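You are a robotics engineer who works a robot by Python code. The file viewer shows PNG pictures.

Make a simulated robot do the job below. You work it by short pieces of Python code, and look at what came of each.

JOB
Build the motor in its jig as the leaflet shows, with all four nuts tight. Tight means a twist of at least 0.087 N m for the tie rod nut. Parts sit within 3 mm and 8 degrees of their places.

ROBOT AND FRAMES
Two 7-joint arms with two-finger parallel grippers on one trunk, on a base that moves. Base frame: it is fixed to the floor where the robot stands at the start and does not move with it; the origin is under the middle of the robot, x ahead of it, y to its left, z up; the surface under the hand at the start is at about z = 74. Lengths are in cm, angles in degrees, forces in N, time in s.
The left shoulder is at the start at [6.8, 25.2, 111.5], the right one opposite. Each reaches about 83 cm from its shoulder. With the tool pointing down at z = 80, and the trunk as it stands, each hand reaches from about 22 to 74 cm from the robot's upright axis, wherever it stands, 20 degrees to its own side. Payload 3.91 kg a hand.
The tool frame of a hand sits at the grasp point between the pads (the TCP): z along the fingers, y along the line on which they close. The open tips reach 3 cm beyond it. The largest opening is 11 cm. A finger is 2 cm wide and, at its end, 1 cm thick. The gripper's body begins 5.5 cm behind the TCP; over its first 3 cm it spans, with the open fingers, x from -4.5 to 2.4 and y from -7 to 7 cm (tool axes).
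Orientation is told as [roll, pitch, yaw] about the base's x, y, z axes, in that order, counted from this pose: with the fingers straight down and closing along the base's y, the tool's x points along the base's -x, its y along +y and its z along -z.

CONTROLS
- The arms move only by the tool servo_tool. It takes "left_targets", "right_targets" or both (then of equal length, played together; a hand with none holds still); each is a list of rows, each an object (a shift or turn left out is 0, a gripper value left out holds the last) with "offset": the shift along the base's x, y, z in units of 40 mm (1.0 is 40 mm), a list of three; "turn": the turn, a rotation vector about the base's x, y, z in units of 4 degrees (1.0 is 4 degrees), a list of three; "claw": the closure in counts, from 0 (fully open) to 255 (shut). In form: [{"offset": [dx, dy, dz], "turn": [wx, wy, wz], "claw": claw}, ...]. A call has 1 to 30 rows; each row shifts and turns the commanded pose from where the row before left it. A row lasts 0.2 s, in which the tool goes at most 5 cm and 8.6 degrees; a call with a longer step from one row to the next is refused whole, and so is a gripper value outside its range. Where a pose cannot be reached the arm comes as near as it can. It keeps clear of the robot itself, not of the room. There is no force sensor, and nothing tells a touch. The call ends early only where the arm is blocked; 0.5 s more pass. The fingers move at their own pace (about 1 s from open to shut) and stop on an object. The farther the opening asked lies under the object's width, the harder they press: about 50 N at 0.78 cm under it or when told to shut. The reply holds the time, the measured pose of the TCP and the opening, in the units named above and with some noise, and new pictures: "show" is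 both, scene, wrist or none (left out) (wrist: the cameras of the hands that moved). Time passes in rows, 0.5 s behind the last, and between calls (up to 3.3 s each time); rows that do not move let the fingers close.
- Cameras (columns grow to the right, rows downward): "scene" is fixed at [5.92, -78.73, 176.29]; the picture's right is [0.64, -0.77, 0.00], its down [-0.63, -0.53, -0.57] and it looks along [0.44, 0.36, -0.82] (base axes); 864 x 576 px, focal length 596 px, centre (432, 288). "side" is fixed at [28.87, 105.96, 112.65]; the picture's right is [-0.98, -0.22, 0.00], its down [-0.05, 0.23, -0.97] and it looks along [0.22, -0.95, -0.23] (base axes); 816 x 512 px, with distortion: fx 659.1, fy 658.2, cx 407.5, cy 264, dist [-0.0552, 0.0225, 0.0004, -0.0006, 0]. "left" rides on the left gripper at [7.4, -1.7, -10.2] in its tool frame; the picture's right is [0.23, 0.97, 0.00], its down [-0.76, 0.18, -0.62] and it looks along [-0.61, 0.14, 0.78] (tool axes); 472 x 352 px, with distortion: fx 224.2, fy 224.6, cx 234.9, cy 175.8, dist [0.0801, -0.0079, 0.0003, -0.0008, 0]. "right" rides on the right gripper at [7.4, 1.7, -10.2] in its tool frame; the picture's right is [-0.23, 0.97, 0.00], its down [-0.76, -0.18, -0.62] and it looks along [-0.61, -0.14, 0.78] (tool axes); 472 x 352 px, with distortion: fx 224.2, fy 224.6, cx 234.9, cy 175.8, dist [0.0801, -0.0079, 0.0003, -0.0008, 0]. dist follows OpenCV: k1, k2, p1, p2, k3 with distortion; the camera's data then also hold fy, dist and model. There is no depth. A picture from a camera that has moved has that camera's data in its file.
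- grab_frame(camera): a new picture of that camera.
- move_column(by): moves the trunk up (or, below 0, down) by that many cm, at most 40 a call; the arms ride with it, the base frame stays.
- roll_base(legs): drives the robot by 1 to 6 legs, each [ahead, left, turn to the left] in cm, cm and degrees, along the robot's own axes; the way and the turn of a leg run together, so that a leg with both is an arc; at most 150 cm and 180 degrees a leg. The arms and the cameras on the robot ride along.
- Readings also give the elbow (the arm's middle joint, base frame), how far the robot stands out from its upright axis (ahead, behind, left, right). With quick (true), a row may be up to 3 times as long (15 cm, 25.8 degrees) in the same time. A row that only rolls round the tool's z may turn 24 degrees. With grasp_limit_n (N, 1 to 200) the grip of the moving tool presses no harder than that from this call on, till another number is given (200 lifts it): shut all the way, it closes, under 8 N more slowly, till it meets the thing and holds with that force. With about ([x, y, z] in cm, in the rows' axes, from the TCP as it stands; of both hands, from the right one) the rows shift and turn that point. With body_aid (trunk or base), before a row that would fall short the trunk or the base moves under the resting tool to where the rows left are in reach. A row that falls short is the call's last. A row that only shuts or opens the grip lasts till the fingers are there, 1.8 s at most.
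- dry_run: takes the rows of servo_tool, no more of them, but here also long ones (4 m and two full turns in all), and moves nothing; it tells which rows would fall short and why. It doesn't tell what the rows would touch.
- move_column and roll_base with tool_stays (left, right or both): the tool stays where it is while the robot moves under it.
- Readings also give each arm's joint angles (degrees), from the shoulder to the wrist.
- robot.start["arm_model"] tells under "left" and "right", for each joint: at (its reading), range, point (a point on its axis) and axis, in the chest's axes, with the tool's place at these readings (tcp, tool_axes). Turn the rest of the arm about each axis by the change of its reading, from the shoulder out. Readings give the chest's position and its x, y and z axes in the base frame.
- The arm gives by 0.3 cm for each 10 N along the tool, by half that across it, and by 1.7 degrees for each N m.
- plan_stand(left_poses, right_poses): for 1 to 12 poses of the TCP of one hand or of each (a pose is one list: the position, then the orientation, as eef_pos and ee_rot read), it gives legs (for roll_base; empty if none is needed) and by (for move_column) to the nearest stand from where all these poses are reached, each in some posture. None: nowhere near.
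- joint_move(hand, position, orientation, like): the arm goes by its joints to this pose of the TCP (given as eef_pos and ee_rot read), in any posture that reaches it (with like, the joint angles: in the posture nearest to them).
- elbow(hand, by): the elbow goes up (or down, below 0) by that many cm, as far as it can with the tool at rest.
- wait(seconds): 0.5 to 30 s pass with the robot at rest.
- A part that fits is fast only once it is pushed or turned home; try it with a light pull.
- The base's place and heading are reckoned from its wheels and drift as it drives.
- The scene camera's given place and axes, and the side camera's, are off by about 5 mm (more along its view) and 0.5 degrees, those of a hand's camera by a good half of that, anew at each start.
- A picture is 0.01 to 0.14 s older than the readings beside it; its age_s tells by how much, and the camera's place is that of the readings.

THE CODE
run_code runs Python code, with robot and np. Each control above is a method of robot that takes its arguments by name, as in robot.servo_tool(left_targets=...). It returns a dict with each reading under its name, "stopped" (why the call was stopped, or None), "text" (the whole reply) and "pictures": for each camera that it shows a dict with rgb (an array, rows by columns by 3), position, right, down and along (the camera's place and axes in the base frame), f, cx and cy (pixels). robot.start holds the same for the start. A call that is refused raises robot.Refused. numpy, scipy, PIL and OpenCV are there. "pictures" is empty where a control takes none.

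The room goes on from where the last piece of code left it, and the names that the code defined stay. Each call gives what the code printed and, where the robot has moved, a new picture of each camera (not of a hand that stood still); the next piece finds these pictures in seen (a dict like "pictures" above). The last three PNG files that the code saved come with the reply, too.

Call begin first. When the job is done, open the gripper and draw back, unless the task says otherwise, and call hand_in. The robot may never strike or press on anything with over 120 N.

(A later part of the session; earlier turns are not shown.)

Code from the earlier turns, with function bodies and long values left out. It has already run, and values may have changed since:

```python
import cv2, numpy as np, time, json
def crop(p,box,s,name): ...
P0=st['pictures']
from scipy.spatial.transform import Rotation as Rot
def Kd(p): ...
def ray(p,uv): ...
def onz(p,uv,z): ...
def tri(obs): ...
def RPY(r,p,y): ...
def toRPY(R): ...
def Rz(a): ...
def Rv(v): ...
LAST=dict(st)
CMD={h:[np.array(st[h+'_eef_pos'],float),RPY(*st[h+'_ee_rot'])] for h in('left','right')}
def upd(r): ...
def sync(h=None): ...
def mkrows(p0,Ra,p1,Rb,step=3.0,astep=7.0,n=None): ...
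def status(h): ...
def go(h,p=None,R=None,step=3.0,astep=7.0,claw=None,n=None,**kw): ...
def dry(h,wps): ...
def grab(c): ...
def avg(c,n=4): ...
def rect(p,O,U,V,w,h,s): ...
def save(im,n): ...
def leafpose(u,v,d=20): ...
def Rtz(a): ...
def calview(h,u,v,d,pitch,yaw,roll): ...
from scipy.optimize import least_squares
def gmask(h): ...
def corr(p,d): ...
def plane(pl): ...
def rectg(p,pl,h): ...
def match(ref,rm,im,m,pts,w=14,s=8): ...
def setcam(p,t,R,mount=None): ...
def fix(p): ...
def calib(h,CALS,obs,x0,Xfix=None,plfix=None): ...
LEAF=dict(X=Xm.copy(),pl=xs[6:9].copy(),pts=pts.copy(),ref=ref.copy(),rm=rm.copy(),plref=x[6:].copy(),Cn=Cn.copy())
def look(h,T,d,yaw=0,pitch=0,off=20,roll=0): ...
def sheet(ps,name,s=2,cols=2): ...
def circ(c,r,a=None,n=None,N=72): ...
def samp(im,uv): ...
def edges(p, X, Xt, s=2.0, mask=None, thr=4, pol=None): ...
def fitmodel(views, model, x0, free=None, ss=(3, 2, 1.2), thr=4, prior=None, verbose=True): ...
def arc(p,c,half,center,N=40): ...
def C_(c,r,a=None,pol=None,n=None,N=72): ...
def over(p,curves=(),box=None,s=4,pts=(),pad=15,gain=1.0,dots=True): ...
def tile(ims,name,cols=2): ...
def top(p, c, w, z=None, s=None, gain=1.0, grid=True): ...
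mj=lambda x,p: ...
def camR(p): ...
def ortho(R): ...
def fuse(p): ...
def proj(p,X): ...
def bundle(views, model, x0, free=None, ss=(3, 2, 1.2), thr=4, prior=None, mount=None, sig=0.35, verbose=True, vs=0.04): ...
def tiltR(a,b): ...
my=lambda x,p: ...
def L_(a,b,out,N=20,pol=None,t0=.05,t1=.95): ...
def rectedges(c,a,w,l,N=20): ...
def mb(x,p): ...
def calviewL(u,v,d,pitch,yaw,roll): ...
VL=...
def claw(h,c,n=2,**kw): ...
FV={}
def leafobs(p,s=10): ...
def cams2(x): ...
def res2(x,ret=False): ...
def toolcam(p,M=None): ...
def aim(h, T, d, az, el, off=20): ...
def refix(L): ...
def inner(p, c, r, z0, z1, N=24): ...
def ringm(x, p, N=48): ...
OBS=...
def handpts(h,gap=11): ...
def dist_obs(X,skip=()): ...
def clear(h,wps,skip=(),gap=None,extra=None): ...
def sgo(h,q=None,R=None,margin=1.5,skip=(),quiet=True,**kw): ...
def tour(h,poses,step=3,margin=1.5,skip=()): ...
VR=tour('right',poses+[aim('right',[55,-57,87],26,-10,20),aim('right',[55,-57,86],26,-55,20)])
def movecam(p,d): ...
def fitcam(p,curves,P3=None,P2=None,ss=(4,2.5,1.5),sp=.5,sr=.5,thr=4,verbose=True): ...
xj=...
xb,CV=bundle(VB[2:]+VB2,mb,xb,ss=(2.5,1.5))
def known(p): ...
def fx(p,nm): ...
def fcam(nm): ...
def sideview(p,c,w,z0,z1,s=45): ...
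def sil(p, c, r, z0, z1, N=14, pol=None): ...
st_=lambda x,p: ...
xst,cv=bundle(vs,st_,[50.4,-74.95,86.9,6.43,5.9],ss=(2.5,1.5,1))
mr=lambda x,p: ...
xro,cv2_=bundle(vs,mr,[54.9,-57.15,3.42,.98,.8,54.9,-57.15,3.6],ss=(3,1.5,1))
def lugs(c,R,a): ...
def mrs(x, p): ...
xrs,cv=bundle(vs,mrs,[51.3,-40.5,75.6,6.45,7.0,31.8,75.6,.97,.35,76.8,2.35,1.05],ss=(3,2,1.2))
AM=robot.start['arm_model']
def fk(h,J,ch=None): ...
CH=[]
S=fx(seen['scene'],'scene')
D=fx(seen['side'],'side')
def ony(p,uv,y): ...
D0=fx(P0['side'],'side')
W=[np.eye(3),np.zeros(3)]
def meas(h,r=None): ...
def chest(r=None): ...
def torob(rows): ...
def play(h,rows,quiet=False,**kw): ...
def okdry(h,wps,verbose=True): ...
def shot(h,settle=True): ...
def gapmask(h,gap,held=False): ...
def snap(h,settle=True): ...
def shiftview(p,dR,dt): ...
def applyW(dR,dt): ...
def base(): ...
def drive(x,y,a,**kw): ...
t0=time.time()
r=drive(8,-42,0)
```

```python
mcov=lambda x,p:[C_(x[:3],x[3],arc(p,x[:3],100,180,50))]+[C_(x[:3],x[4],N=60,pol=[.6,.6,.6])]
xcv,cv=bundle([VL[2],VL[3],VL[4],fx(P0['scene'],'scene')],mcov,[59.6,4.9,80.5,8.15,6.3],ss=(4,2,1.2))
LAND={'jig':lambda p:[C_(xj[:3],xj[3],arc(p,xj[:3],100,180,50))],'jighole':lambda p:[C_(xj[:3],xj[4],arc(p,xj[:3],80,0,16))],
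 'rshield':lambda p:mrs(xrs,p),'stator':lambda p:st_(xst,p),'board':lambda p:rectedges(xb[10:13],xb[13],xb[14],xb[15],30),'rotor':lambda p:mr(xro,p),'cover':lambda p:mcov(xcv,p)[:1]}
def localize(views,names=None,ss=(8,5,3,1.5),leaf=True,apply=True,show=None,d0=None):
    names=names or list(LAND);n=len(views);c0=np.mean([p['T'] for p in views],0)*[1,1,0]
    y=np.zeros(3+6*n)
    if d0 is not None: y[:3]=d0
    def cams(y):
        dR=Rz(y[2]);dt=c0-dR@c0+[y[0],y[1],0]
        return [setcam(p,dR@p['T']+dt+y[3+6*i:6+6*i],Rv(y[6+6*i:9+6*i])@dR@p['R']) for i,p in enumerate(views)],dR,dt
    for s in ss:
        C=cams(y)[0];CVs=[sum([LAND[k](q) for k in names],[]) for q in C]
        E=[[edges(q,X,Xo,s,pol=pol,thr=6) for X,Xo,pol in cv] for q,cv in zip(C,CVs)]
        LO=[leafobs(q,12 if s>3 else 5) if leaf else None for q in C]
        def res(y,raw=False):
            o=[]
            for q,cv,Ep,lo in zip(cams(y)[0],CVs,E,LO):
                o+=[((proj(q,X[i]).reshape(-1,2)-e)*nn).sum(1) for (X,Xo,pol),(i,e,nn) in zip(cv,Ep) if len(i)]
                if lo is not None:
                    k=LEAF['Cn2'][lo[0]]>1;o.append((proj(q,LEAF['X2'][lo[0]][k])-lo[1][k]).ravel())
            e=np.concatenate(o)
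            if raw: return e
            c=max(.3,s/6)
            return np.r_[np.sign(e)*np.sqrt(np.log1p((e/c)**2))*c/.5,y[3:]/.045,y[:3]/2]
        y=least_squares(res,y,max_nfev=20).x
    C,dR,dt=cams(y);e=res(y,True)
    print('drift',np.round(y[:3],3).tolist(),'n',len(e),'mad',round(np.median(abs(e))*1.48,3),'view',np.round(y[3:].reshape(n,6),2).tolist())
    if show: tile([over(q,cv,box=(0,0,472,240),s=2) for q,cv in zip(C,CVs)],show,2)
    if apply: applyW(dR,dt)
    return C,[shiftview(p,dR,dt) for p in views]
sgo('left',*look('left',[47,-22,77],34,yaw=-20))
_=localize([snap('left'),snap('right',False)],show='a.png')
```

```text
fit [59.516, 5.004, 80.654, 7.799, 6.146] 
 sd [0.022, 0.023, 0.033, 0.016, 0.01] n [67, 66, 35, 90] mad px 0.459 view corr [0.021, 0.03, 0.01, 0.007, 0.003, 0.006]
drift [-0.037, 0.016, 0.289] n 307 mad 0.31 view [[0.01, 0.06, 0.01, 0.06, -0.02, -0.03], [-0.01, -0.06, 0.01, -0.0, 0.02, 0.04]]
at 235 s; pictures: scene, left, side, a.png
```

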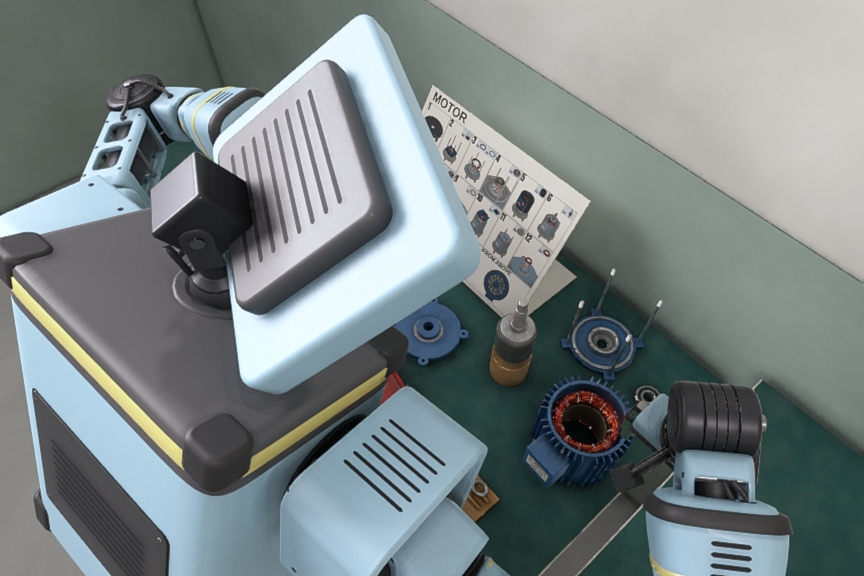

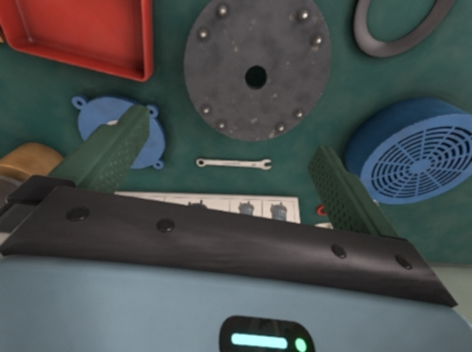

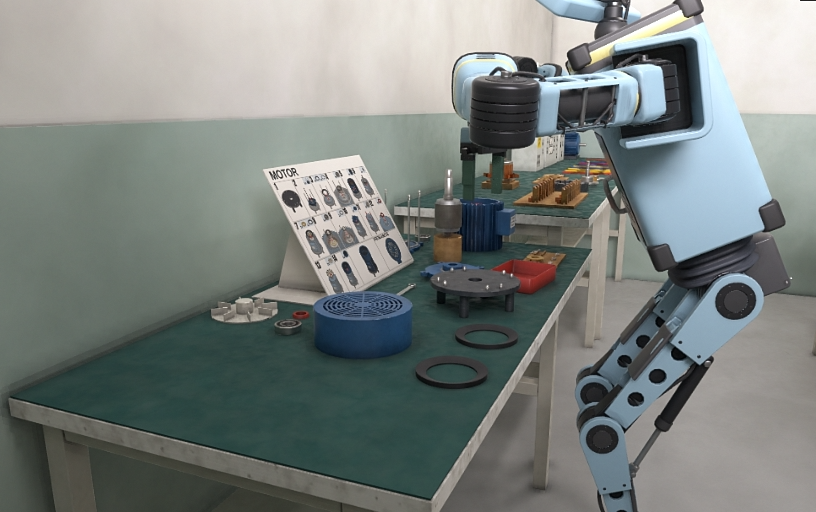

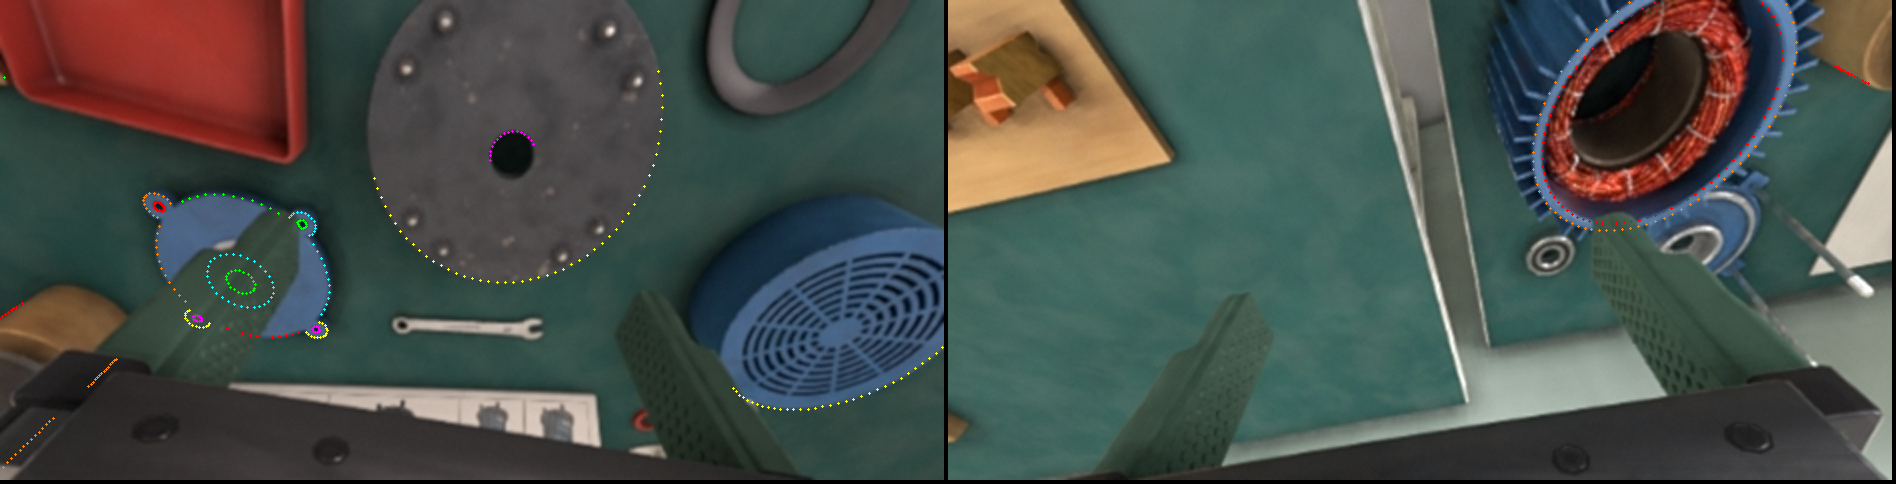

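```python
OBS['stator']=('c',50.2,-74.8,7.7,87.1);OBS['fshield']=('c',70.8,-68.2,7.6,91.6);OBS['rotor']=('c',55.1,-57.2,3.7,90);OBS['shaft']=('c',55.1,-57.2,1.2,97.4)
FS=np.array([70.8,-68.2,75.6])
VS=tour('right',[look('right',[50.2,-74.8,85],26,yaw=-10,off=16),look('right',[50.2,-74.8,85],26,yaw=70,off=16)])
VF=tour('right',[look('right',[66.5,-80.5,75],33,yaw=40,off=16,pitch=-6),look('right',FS,34,yaw=60,off=18,pitch=-8),look('right',FS,34,yaw=0,off=18,pitch=-5),look('right',FS,34,yaw=-50,off=18,pitch=-3)])
sheet([p['rgb'][:230,60:420] for p in VS+VF],'a.png',2.5,2)
```

```text
[ 50.6 -74.9  99.6] [  0.   0. -10.] [-14.1, 121.6, 33.9, 119.7, 106.6, -70.2, 56.1] [28.38, -94.07, 128.41]
[ 50.3 -74.5  99.6] [ 0.  0. 70.] [-17.4, 118.9, 39.4, 120.5, 104.9, -73.6, -22.4] [28.35, -94.89, 126.61]
[ 63.3 -82.6  96.1] [ 0. -6. 40.] [-31.8, 126.1, 40.3, 87.6, 112.9, -63.9, -18.9] [33.37, -92.16, 124.65]
[ 67.2 -73.   96.9] [ 0. -8. 60.] [-38.3, 137.6, 47.9, 82.3, 117.9, -63.8, -32.7] [38.72, -87.19, 124.6]
[ 65.9 -67.5  97.2] [ 0. -5.  0.] [-41.3, 141.5, 55.7, 88.9, 105.6, -68.5, 43.2] [40.51, -85.22, 124.67]
[ 68.7 -64.6  97.4] [ -0.  -3. -50.] [-53.6, 146.8, 74.0, 77.1, 98.3, -82.3, 92.3] [43.66, -82.41, 119.67]
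at 249 s; pictures: scene, right, side, a.png
```

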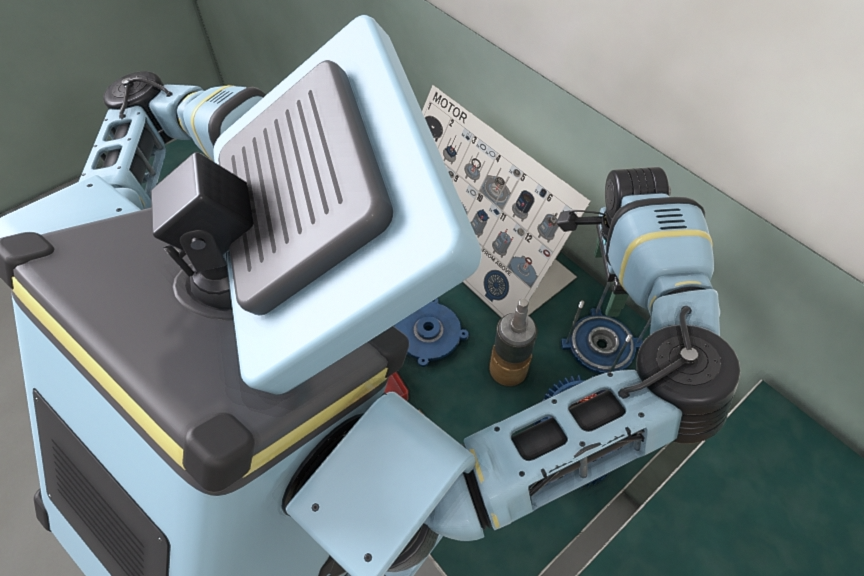

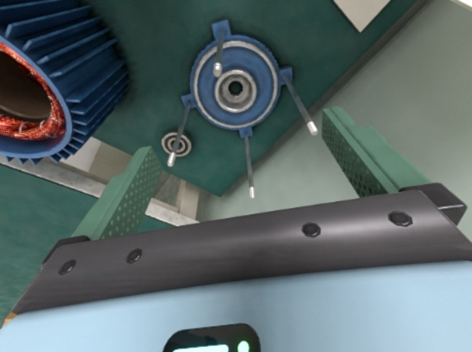

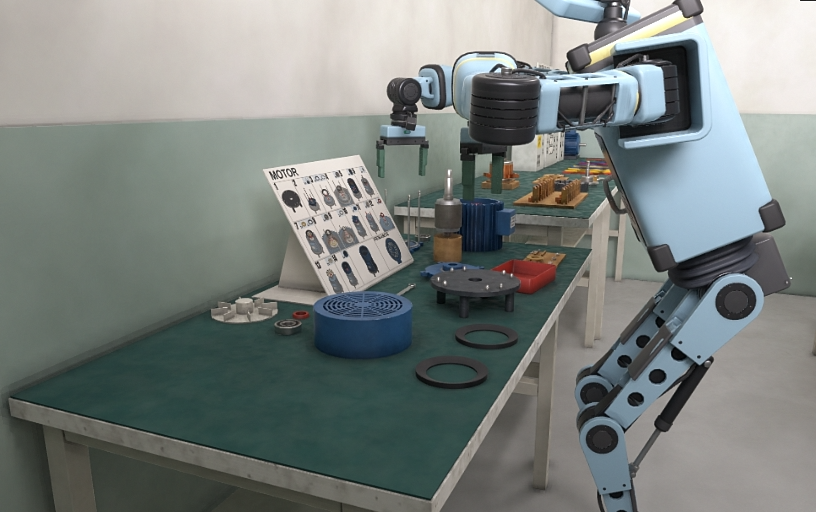

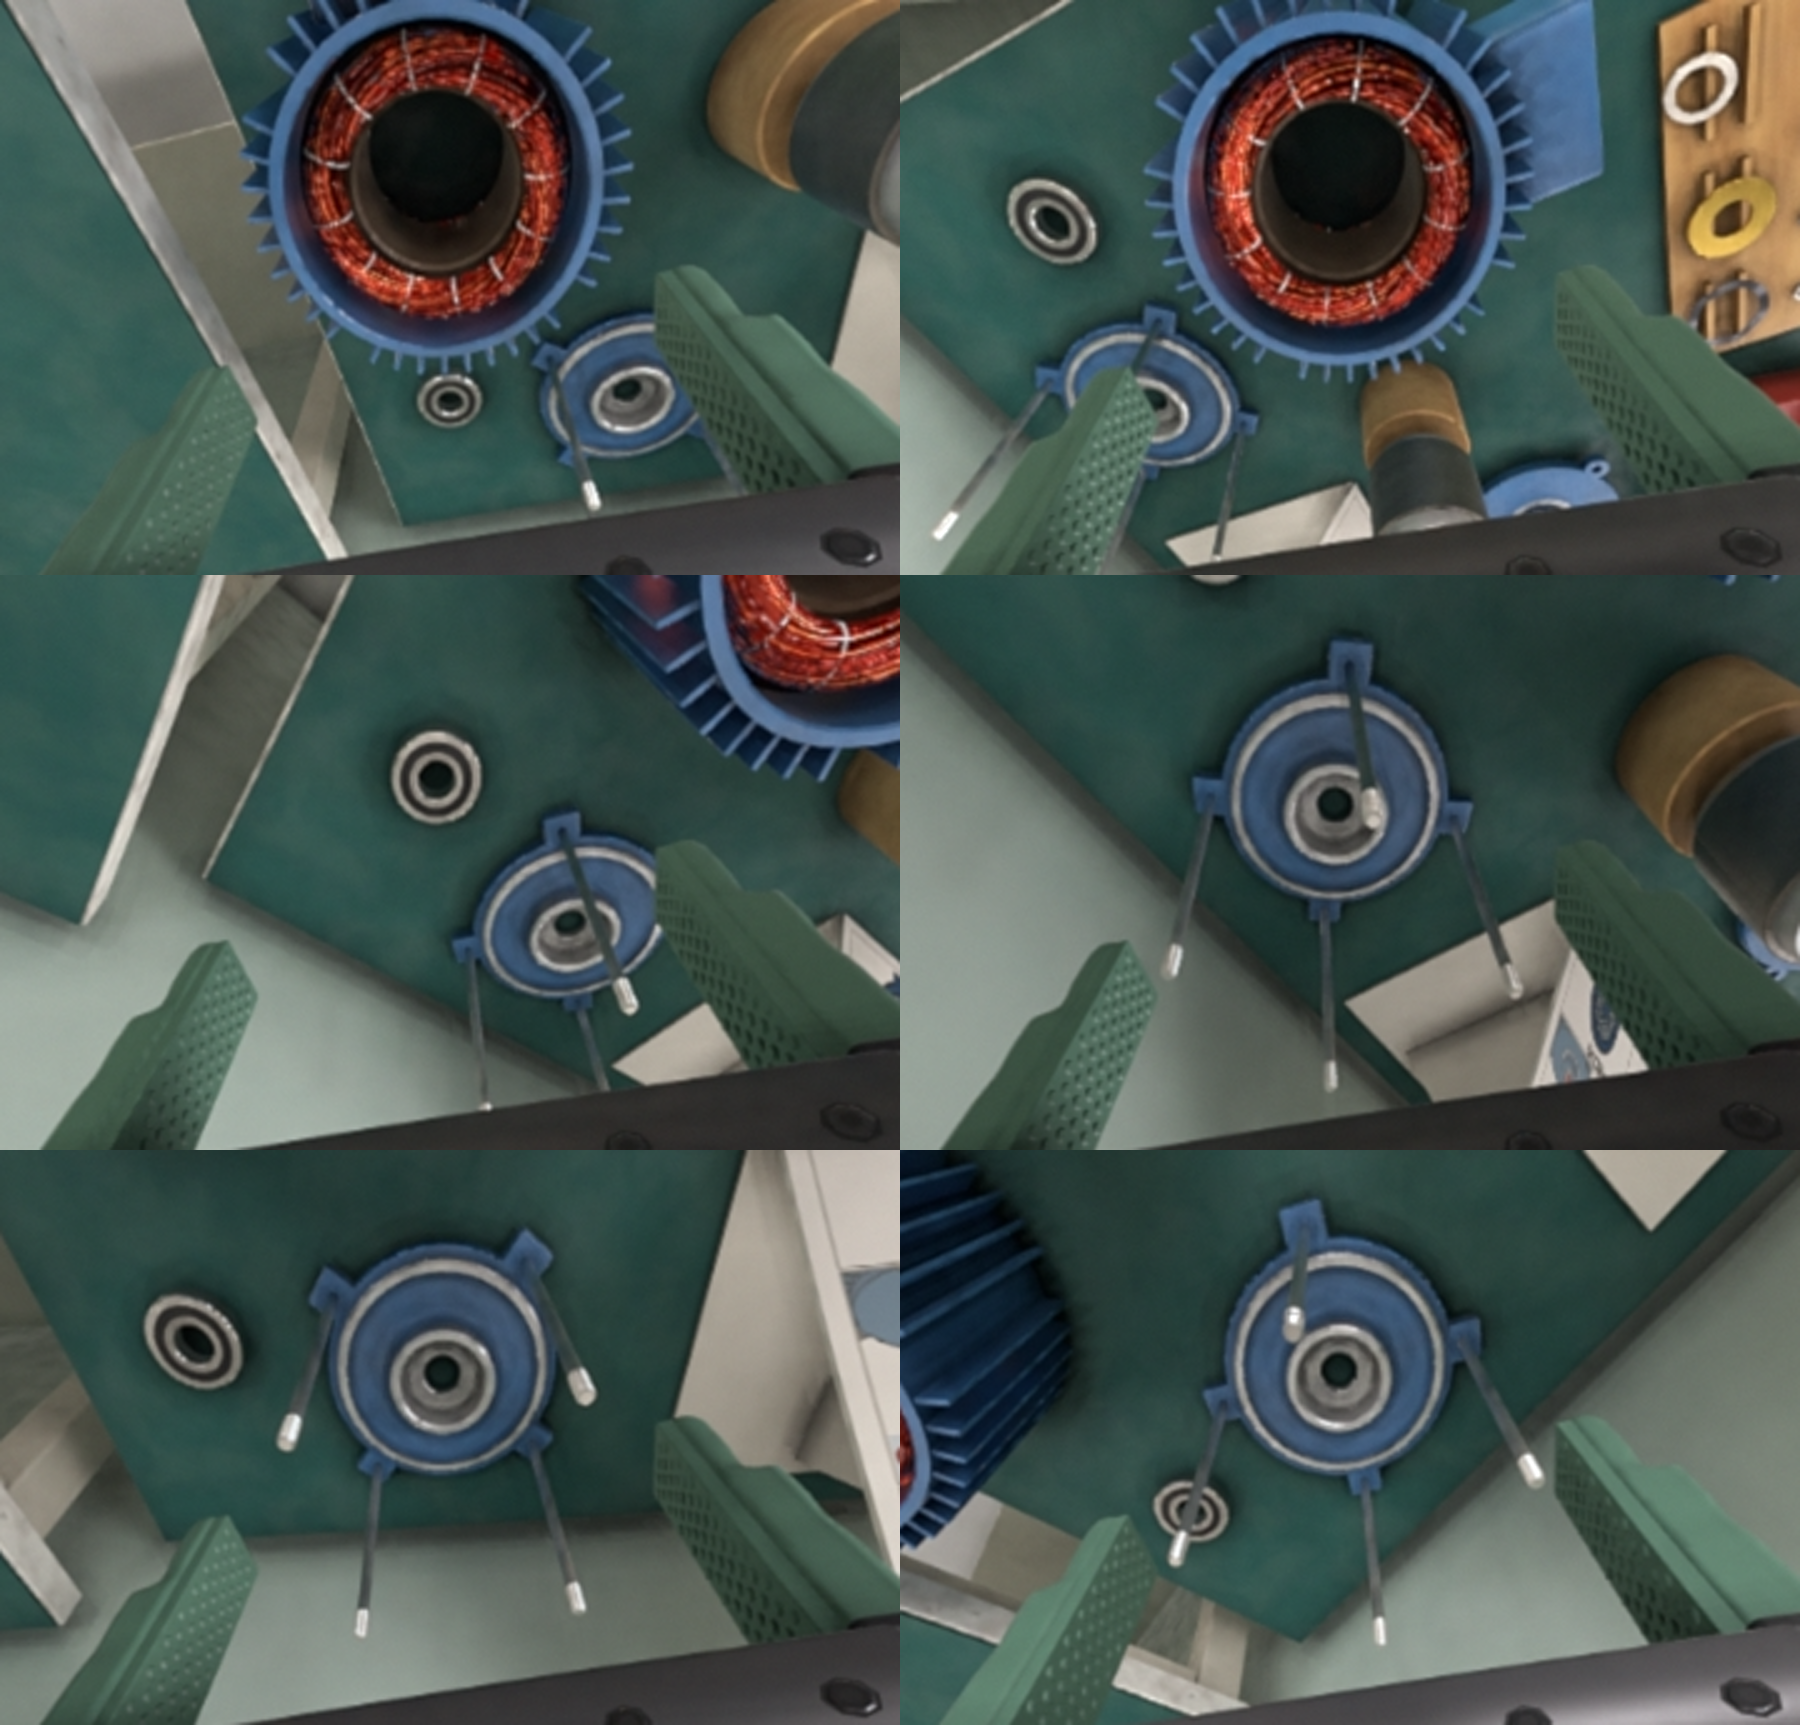

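```python
def px(X,Y,k): return (60+((X-900*(k%2))+.5)/2.5-.5,((Y-575*(k//2))+.5)/2.5-.5)
tipsF=[tri([(VF[1],px(*a,3)),(VF[2],px(*b,4)),(VF[3],px(*c,5))]) for a,b,c in[((1374,820),(286,1442),(1177,1558)),((1170,973),(361,1632),(1381,1640)),((1330,1086),(579,1607),(1536,1479)),((1516,993),(587,1396),(1293,1333))]]
for t in tipsF: print(t)
TP=np.array([t[0] for t in tipsF]);c=TP.mean(0);print(c,np.linalg.norm(TP-c,axis=1),np.degrees(np.arctan2(TP[:,1]-c[1],TP[:,0]-c[0])))
def mfs(x,p):
    # x,y, zs,rso,rsi, zh,rho,rhi, zb,rb
    c=lambda z:np.array([x[0],x[1],z])
    return [C_(c(x[2]),x[3],pol=[-.6,-.5,-.3]),C_(c(x[2]),x[4],pol=[.6,.5,.3]),C_(c(x[5]),x[6],N=40,pol=[-.6,-.5,-.3]),C_(c(x[5]),x[7],N=40,pol=[.6,.6,.6]),C_(c(x[8]),x[9],arc(p,c(74),70,180,12),pol=[.6,.6,.6])]
vs=VF+[VR[1]]
xfs,cv=bundle(vs,mfs,[c[0],c[1],75.6,5.85,5.35,76.7,2.9,2.4,74,1.1],ss=(3,2,1.2))
out=[over(p,mfs(xfs,p),s=600,gain=1.2,pad=22) for p in cv[1:4]]
mbe=lambda x,p:[C_(x[:3],x[3],arc(p,x[:3],100,180,24),pol=[-.6,-.6,-.6]),C_(x[:3],x[4],N=36,pol=[.6,.6,.6]),C_(x[:3],x[5],N=30,pol=[-.6,-.6,-.6]),C_(x[:3],x[6],arc(p,x[:3],70,0,12),pol=[.6,.6,.6])]
c=tri([(VF[0],px(436,777,2)),(VF[2],px(193,1341,4)),(VS[1],px(1053,221,1))]);print(c)
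xbR,cv=bundle([VF[0],VF[2],VS[1],VS[0]],mbe,[*c[0],2.35,1.95,1.4,1.0],ss=(2,1.2));out+=[over(cv[0],mbe(xbR,cv[0]),s=600,pad=5)]
xbL,cv=bundle([VL[0],VL[1],VL[3],VL[2]],mbe,[73.5,3.25,75.4,2.35,1.95,1.4,1.0],ss=(2,1.2));out+=[over(cv[1],mbe(xbL,cv[1]),s=600,pad=5)]
tile(out,'a.png',3)
tile([top(p,[*xfs[:2],75.0],19) for p in VF[1:]]+[sideview(VR[4],xfs[:2],19,73,92,42)],'b.png')
```

```text
(array([ 65.96, -72.66,  89.52]), [array([-0.3, -0.1]), array([0.3, 0.5]), array([-0.5, -0.4])])
(array([ 75.75, -73.32,  89.41]), [array([ 0.4, -0.6]), array([-0. ,  0.5]), array([0.2, 0. ])])
(array([ 76.48, -63.51,  89.46]), [array([ 0.4, -0.2]), array([-0.5,  0.6]), array([ 0.3, -0.5])])
(array([ 66.62, -62.84,  89.65]), [array([-0.1,  0.2]), array([-0.8,  0.7]), array([-0.4, -1.2])])
[ 71.2  -68.08  89.51] [6.96 6.94 6.98 6.97] [-138.88  -49.03   40.89  131.14]
fit [71.21, -68.118, 75.295, 5.836, 5.386, 75.927, 2.904, 2.383, 74.498, 1.021] 
 sd [0.029, 0.02, 0.051, 0.01, 0.008, 0.05, 0.006, 0.006, 0.079, 0.029] n [207, 224, 234, 233, 215] mad px 0.202 view corr [0.02, 0.037, 0.016, 0.014, 0.013, 0.007]
(array([ 66.4 , -80.67,  74.97]), [array([-0. , -0.2]), array([-0. ,  0.4]), array([0.3, 0.1])])
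fit [66.502, -80.629, 75.227, 2.35, 1.925, 1.427, 1.005] 
 sd [0.041, 0.024, 0.077, 0.009, 0.006, 0.006, 0.01] n [102, 102, 100, 102] mad px 0.125 view corr [0.018, 0.013, 0.01, 0.006, 0.01, 0.003]
fit [73.617, 3.175, 75.337, 2.354, 1.925, 1.433, 1.008] 
 sd [0.061, 0.023, 0.088, 0.011, 0.009, 0.007, 0.009] n [98, 100, 102, 102] mad px 0.204 view corr [0.02, 0.043, 0.017, 0.013, 0.005, 0.009]
at 249 s; pictures: a.png, b.png
```

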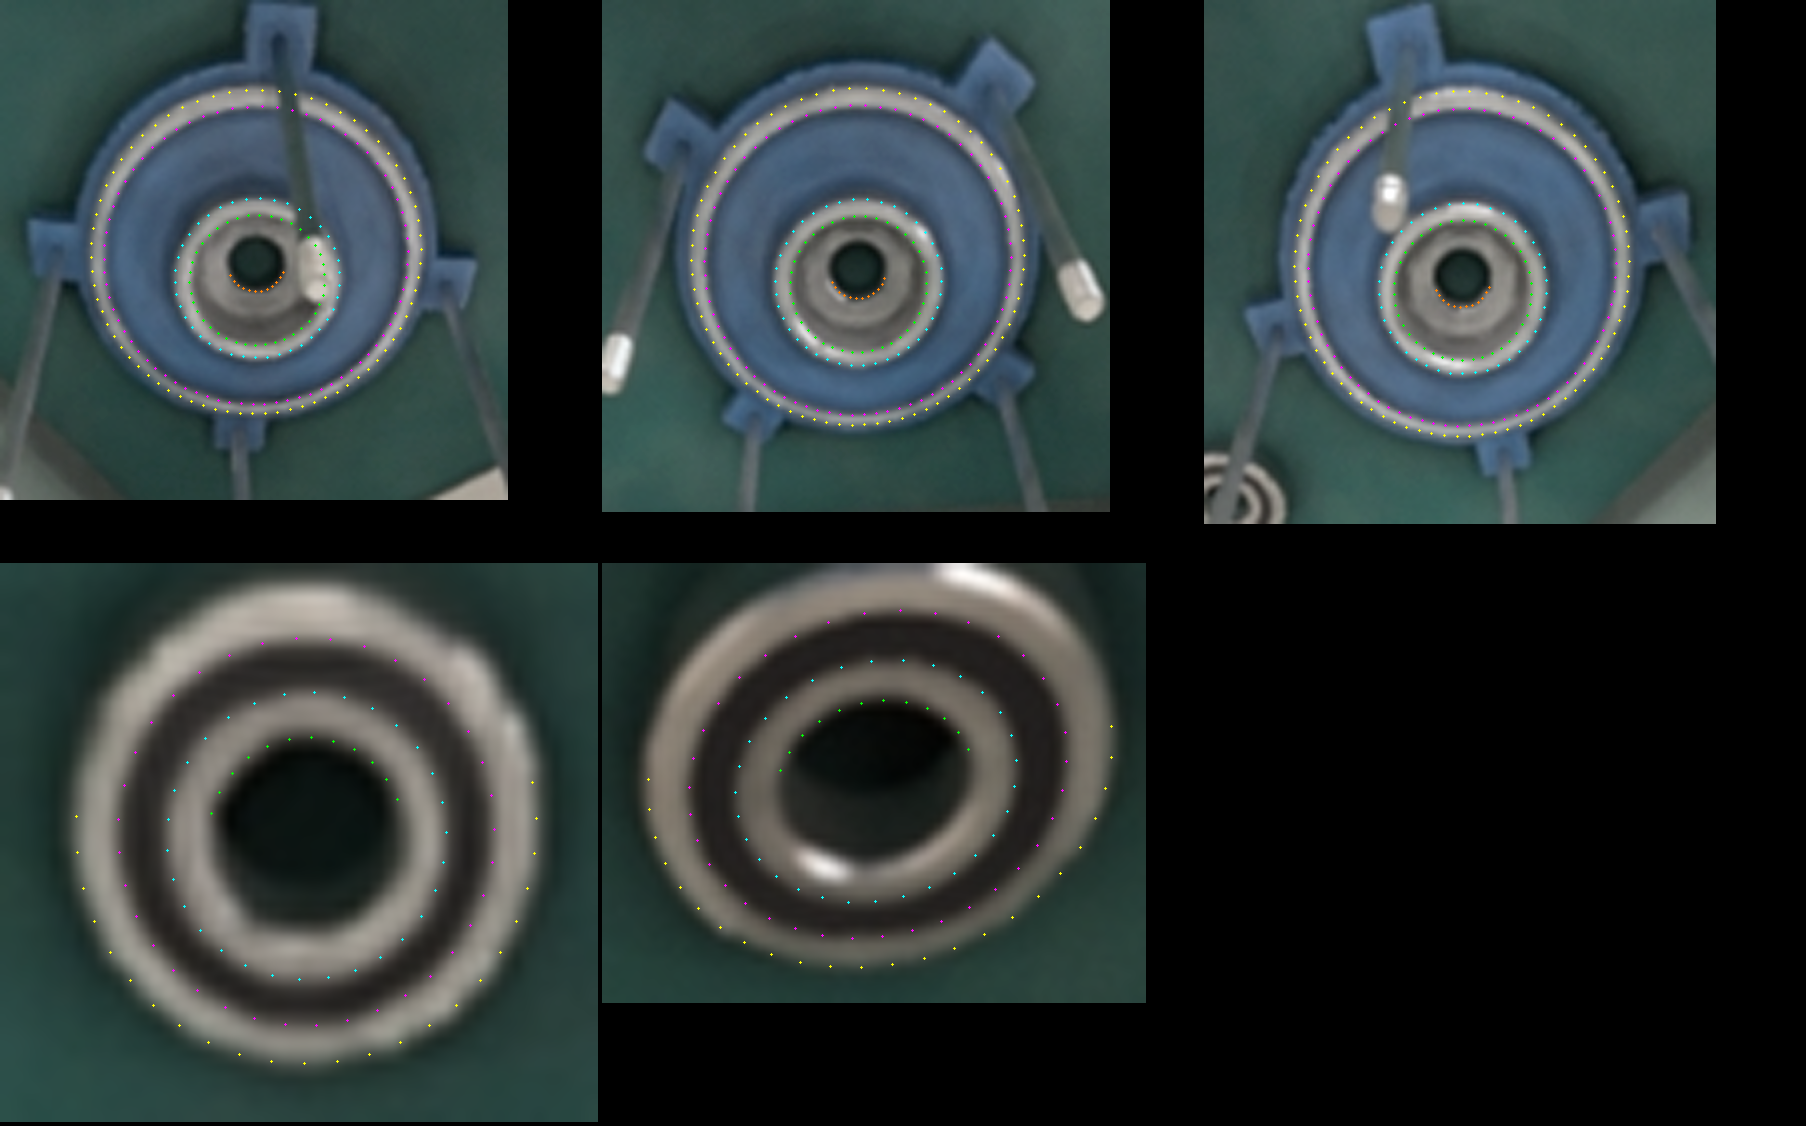

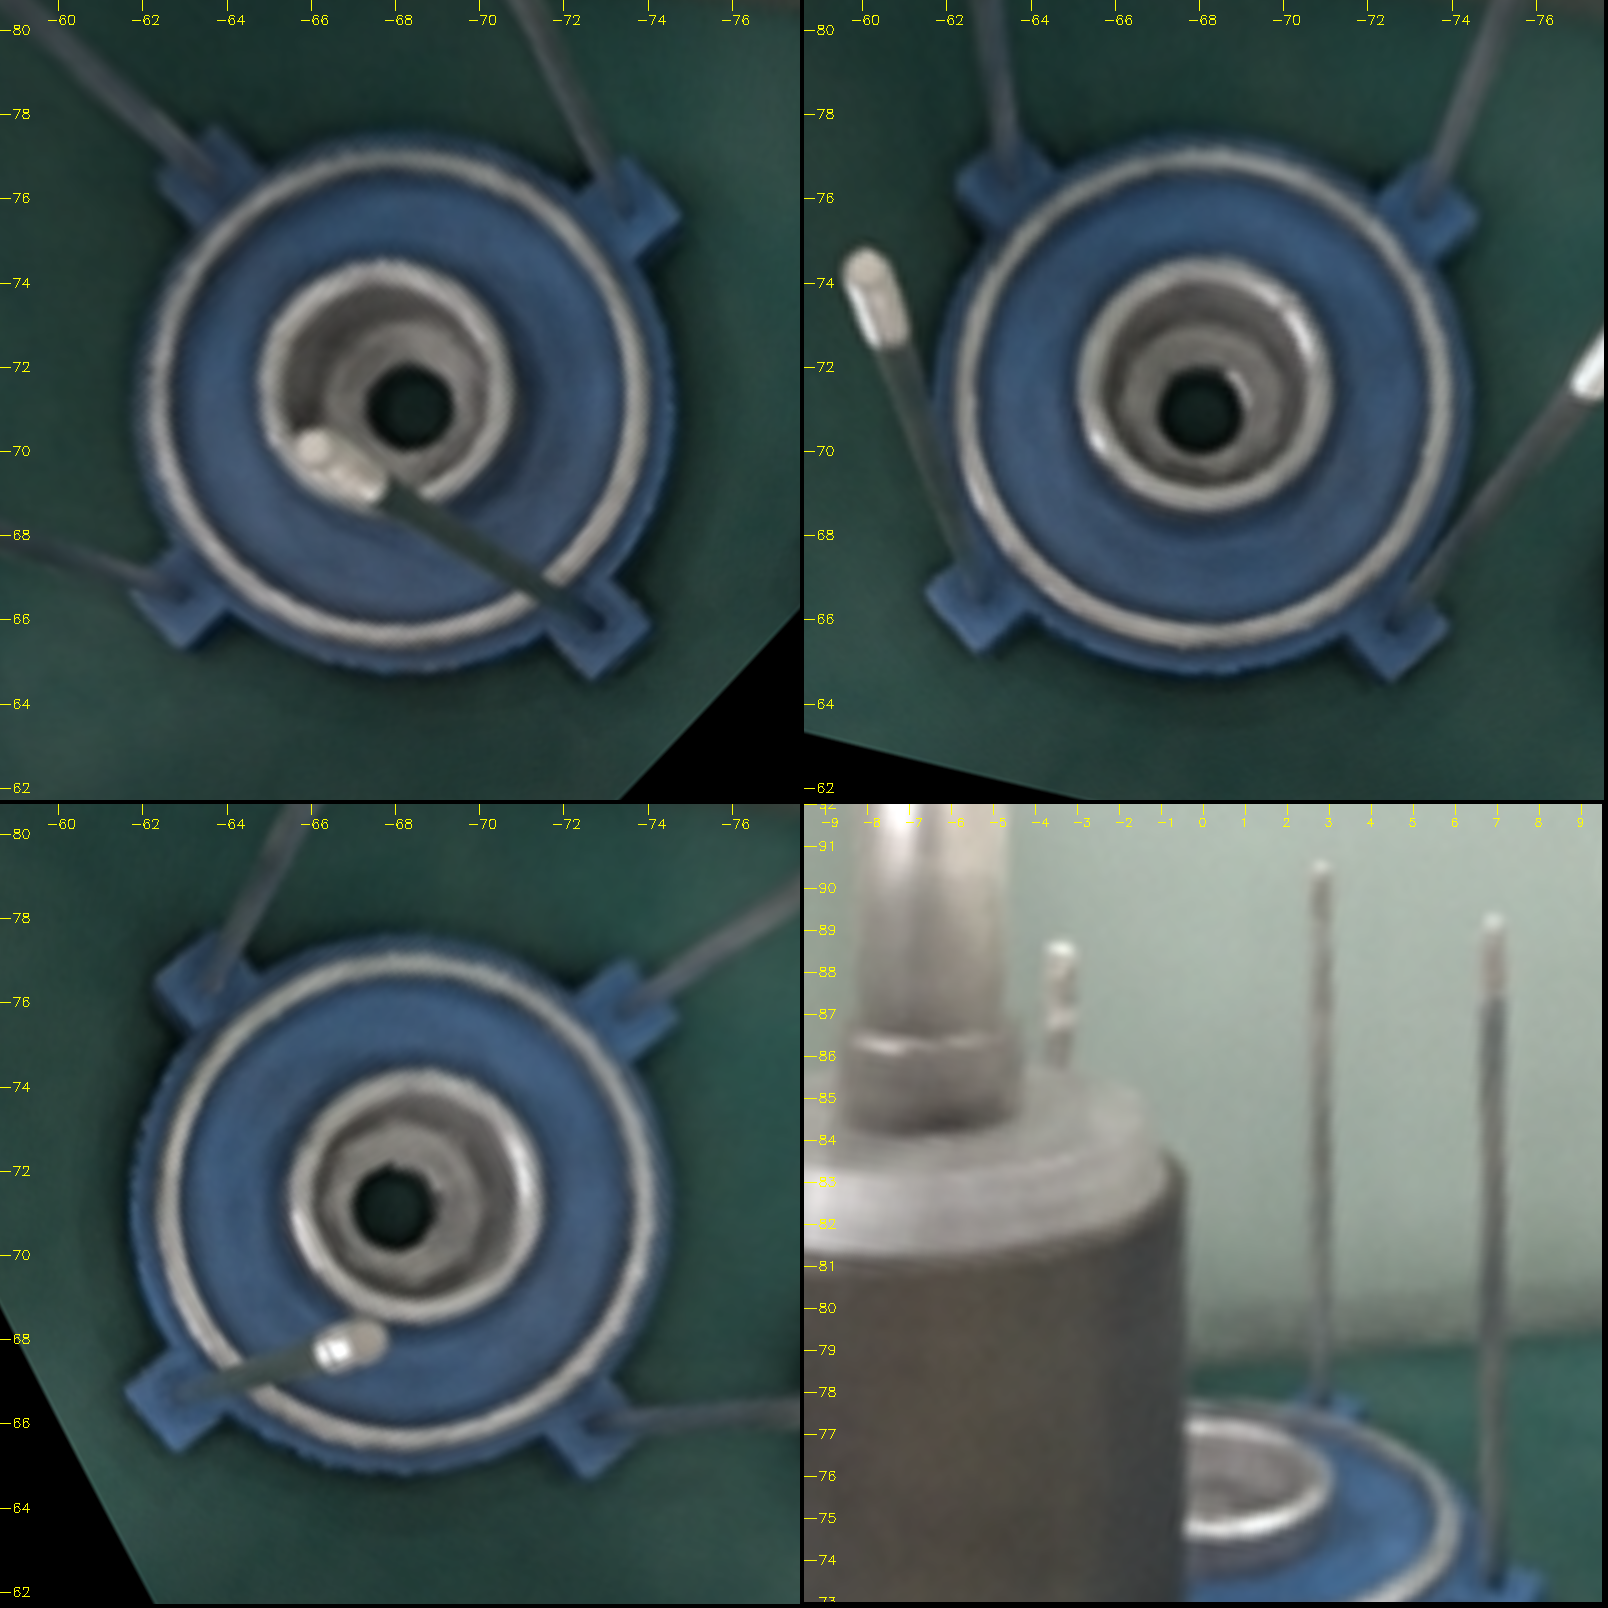

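```python
def vis(p,curves,ss=(3,2,1.2),sp=.15,sr=.05,thr=4,verbose=False):
    # the tool's true pose, from known curves
    d=np.zeros(6)
    def cam(d): return setcam(p,p['T']+d[:3],Rv(d[3:])@p['R'])
    for s in ss:
        q=cam(d);cv=curves(q);E=[edges(q,X,Xo,s,thr=thr,pol=pol) for X,Xo,pol in cv]
        def res(d,raw=False):
            q=cam(d);e=np.concatenate([((proj(q,X[i]).reshape(-1,2)-e)*nn).sum(1) for (X,Xo,pol),(i,e,nn) in zip(cv,E) if len(i)])
            if raw: return e
            c=max(.25,s/8)
            return np.r_[np.sign(e)*np.sqrt(np.log1p((e/c)**2))*c/.35,d[:3]/[sp,sp,.05],d[3:]/sr]
        d=least_squares(res,d).x
    q=cam(d);e=res(d,True);q['d']=d;q['mad']=np.median(abs(e))*1.48;q['n']=len(e)
    if verbose: print('vis d',np.round(d,3).tolist(),'n',len(e),'mad',round(q['mad'],2))
    return q
def rerr(Ra,Rb): return Rot.from_matrix(Ra@Rb.T).as_rotvec(degrees=True)
def c2g(gap): return int(round(np.clip(255-gap/11*255,0,255)))
sgo('right',[*xfs[:2],97],[0,0,1],claw=c2g(7.2))
cf=lambda q:mfs(xfs,q)
for dv in([0,0,0],[.05,0,0],[.05,0,0],[.1,0,0],[-.05,0,0],[-.15,0,0],[0,.05,0],[0,.1,0],[0,-.05,0],[0,-.1,0],[0,0,-.1],[0,0,-1]):
    go('right',CMD['right'][0]+dv,quiet=True)
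    p=snap('right');q=vis(p,cf)
    t,R,_=fk('right',p['J'],p['chest'])
    print(dv,'vis-cmd',np.round(q['T']-CMD['right'][0],3).tolist(),'read-vis',np.round(p['T']-q['T'],2),'fk-vis',np.round(t-q['T'],2),'rot',rerr(q['R'],CMD['right'][1]),q['n'],round(q['mad'],2),LAST['chest position'])
```

```text
[0, 0, 0] vis-cmd [0.146, -0.155, -0.011] read-vis [-0.06  0.08  0.02] fk-vis [-0.08  0.1  -0.05] rot [ 0.05 -0.2   0.14] 233 0.25 [12.69, -41.15, 116.0]
[0.05, 0, 0] vis-cmd [0.161, -0.095, -0.063] read-vis [-0.08  0.06  0.  ] fk-vis [-0.01  0.12 -0.  ] rot [-0.   -0.31  0.07] 234 0.29 [12.69, -41.15, 116.0]
[0.05, 0, 0] vis-cmd [0.171, -0.145, -0.036] read-vis [-0.05  0.07 -0.01] fk-vis [-0.11 -0.03 -0.07] rot [-0.   -0.31  0.07] 236 0.26 [12.53, -41.27, 116.22]
[0.1, 0, 0] vis-cmd [0.232, -0.189, -0.013] read-vis [-0.05 -0.    0.06] fk-vis [-0.08 -0.01 -0.08] rot [ 0.07 -0.23  0.13] 235 0.29 [12.72, -41.31, 115.75]
[-0.05, 0, 0] vis-cmd [0.286, -0.182, -0.019] read-vis [-0.06  0.    0.06] fk-vis [-0.09 -0.02 -0.07] rot [ 0.07 -0.23  0.14] 234 0.29 [12.72, -41.31, 115.75]
[-0.15, 0, 0] vis-cmd [0.284, -0.181, -0.057] read-vis [ 0.   -0.01 -0.04] fk-vis [-0.07 -0.03  0.05] rot [ 0.08 -0.29  0.07] 235 0.27 [12.72, -41.31, 115.75]
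[0, 0.05, 0] vis-cmd [0.231, -0.131, -0.012] read-vis [-0.1   0.06  0.01] fk-vis [ 0.05  0.05 -0.01] rot [ 0.03 -0.25  0.13] 235 0.26 [12.73, -41.23, 116.11]
[0, 0.1, 0] vis-cmd [0.173, -0.163, -0.004] read-vis [-0.07 -0.01 -0.  ] fk-vis [ 0.03  0.03 -0.02] rot [ 0.05 -0.26  0.09] 233 0.26 [12.73, -41.23, 116.11]
[0, -0.05, 0] vis-cmd [0.249, -0.175, 0.015] read-vis [-0.09  0.03  0.04] fk-vis [-0.01  0.12 -0.04] rot [ 0.02 -0.21  0.09] 233 0.26 [12.73, -41.23, 116.11]
[0, -0.1, 0] vis-cmd [0.141, -0.176, -0.005] read-vis [-0.05  0.1   0.03] fk-vis [-0.05  0.06  0.05] rot [ 0.08 -0.3   0.08] 234 0.25 [12.66, -41.24, 115.9]
[0, 0, -0.1] vis-cmd [0.225, -0.101, -0.013] read-vis [-0.05 -0.04 -0.02] fk-vis [-0.1   0.1  -0.03] rot [ 0.07 -0.29  0.13] 233 0.26 [12.66, -41.24, 115.9]
[0, 0, -1] vis-cmd [0.241, -0.084, 0.082] read-vis [-0.01  0.06  0.04] fk-vis [-0.1   0.02 -0.03] rot [ 0.04 -0.22  0.05] 235 0.3 [12.67, -41.24, 115.9]
at 265 s; pictures: scene, right, side
```

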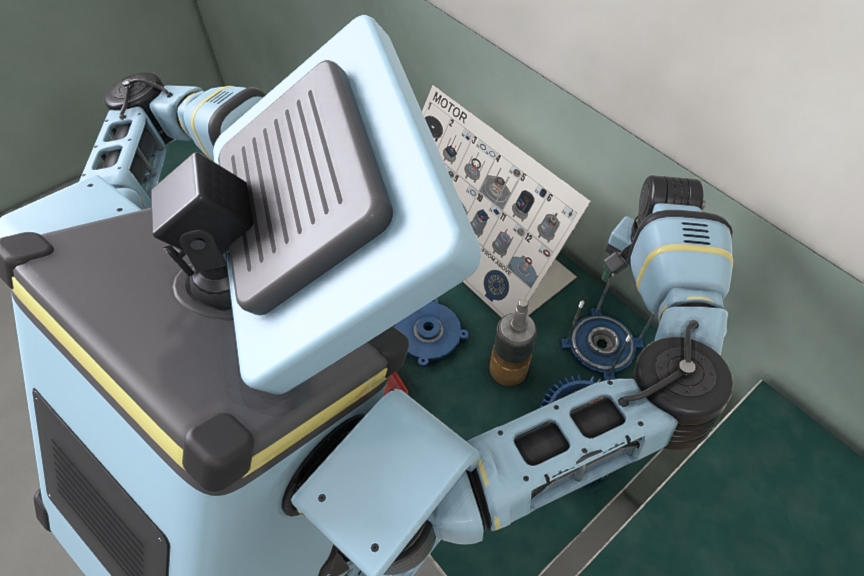

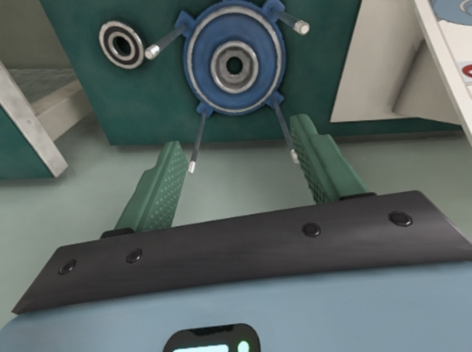

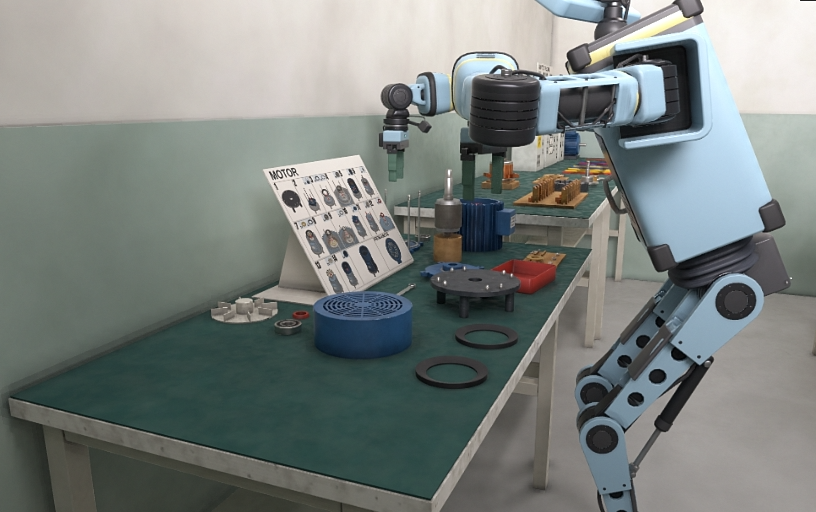

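```python
def fine(h,q=None,R=None,curves=None,tol=.05,atol=.15,n=4,verbose=True,move=True,**kw):
    q=CMD[h][0].copy() if q is None else np.array(q,float);R=CMD[h][1].copy() if R is None else (RPY(*R) if np.ndim(R)==1 else R)
    for i in range(n+1):
        if move or i:
            r=go(h,q,R,quiet=True,**kw)
            if r['stopped']: raise RuntimeError('stopped')
        p=snap(h)
        if curves: p=vis(p,curves)
        e=p['T']-q;a=rerr(p['R'],R);CMD[h]=[p['T'].copy(),p['R'].copy()]
        if np.linalg.norm(e[:2])<tol and abs(e[2])<2*tol and abs(a).max()<atol: break
    if verbose: print('fine',h,np.round(q,2),'err',np.round(e,3).tolist(),a,'it',i,('mad %.2f n %d'%(p['mad'],p['n']) if curves else ''),p['J'])
    return p
RF=RPY(0,0,1)
p=fine('right',[*xfs[:2],93],RF,cf,tol=.08,step=1.5)
p=fine('right',[*xfs[:2],86],RF,cf,tol=.08,step=1.0)
tile([over(p,cf(p),box=(0,0,472,260),s=2)],'a.png',1)
s_=fcam('scene');d_=fcam('side')
tile([over(s_,box=(540,200,720,400),s=4),over(d_,box=(350,100,480,270),s=5)],'b.png')
```

```text
fine right [ 71.21 -68.12  93.  ] err [-0.024, 0.1, -0.026] [-0.42 -0.24 -0.33] it 4 mad 0.29 n 230 [-62.0, 146.6, 80.4, 67.3, 94.6, -83.1, 33.0]
fine right [ 71.21 -68.12  86.  ] err [-0.426, -0.234, 0.999] [ 0.21 -0.69  0.17] it 4 mad 0.30 n 226 [-66.9, 146.6, 77.0, 66.8, 93.7, -75.4, 32.2]
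at 276 s; pictures: scene, right, side, a.png, b.png
```

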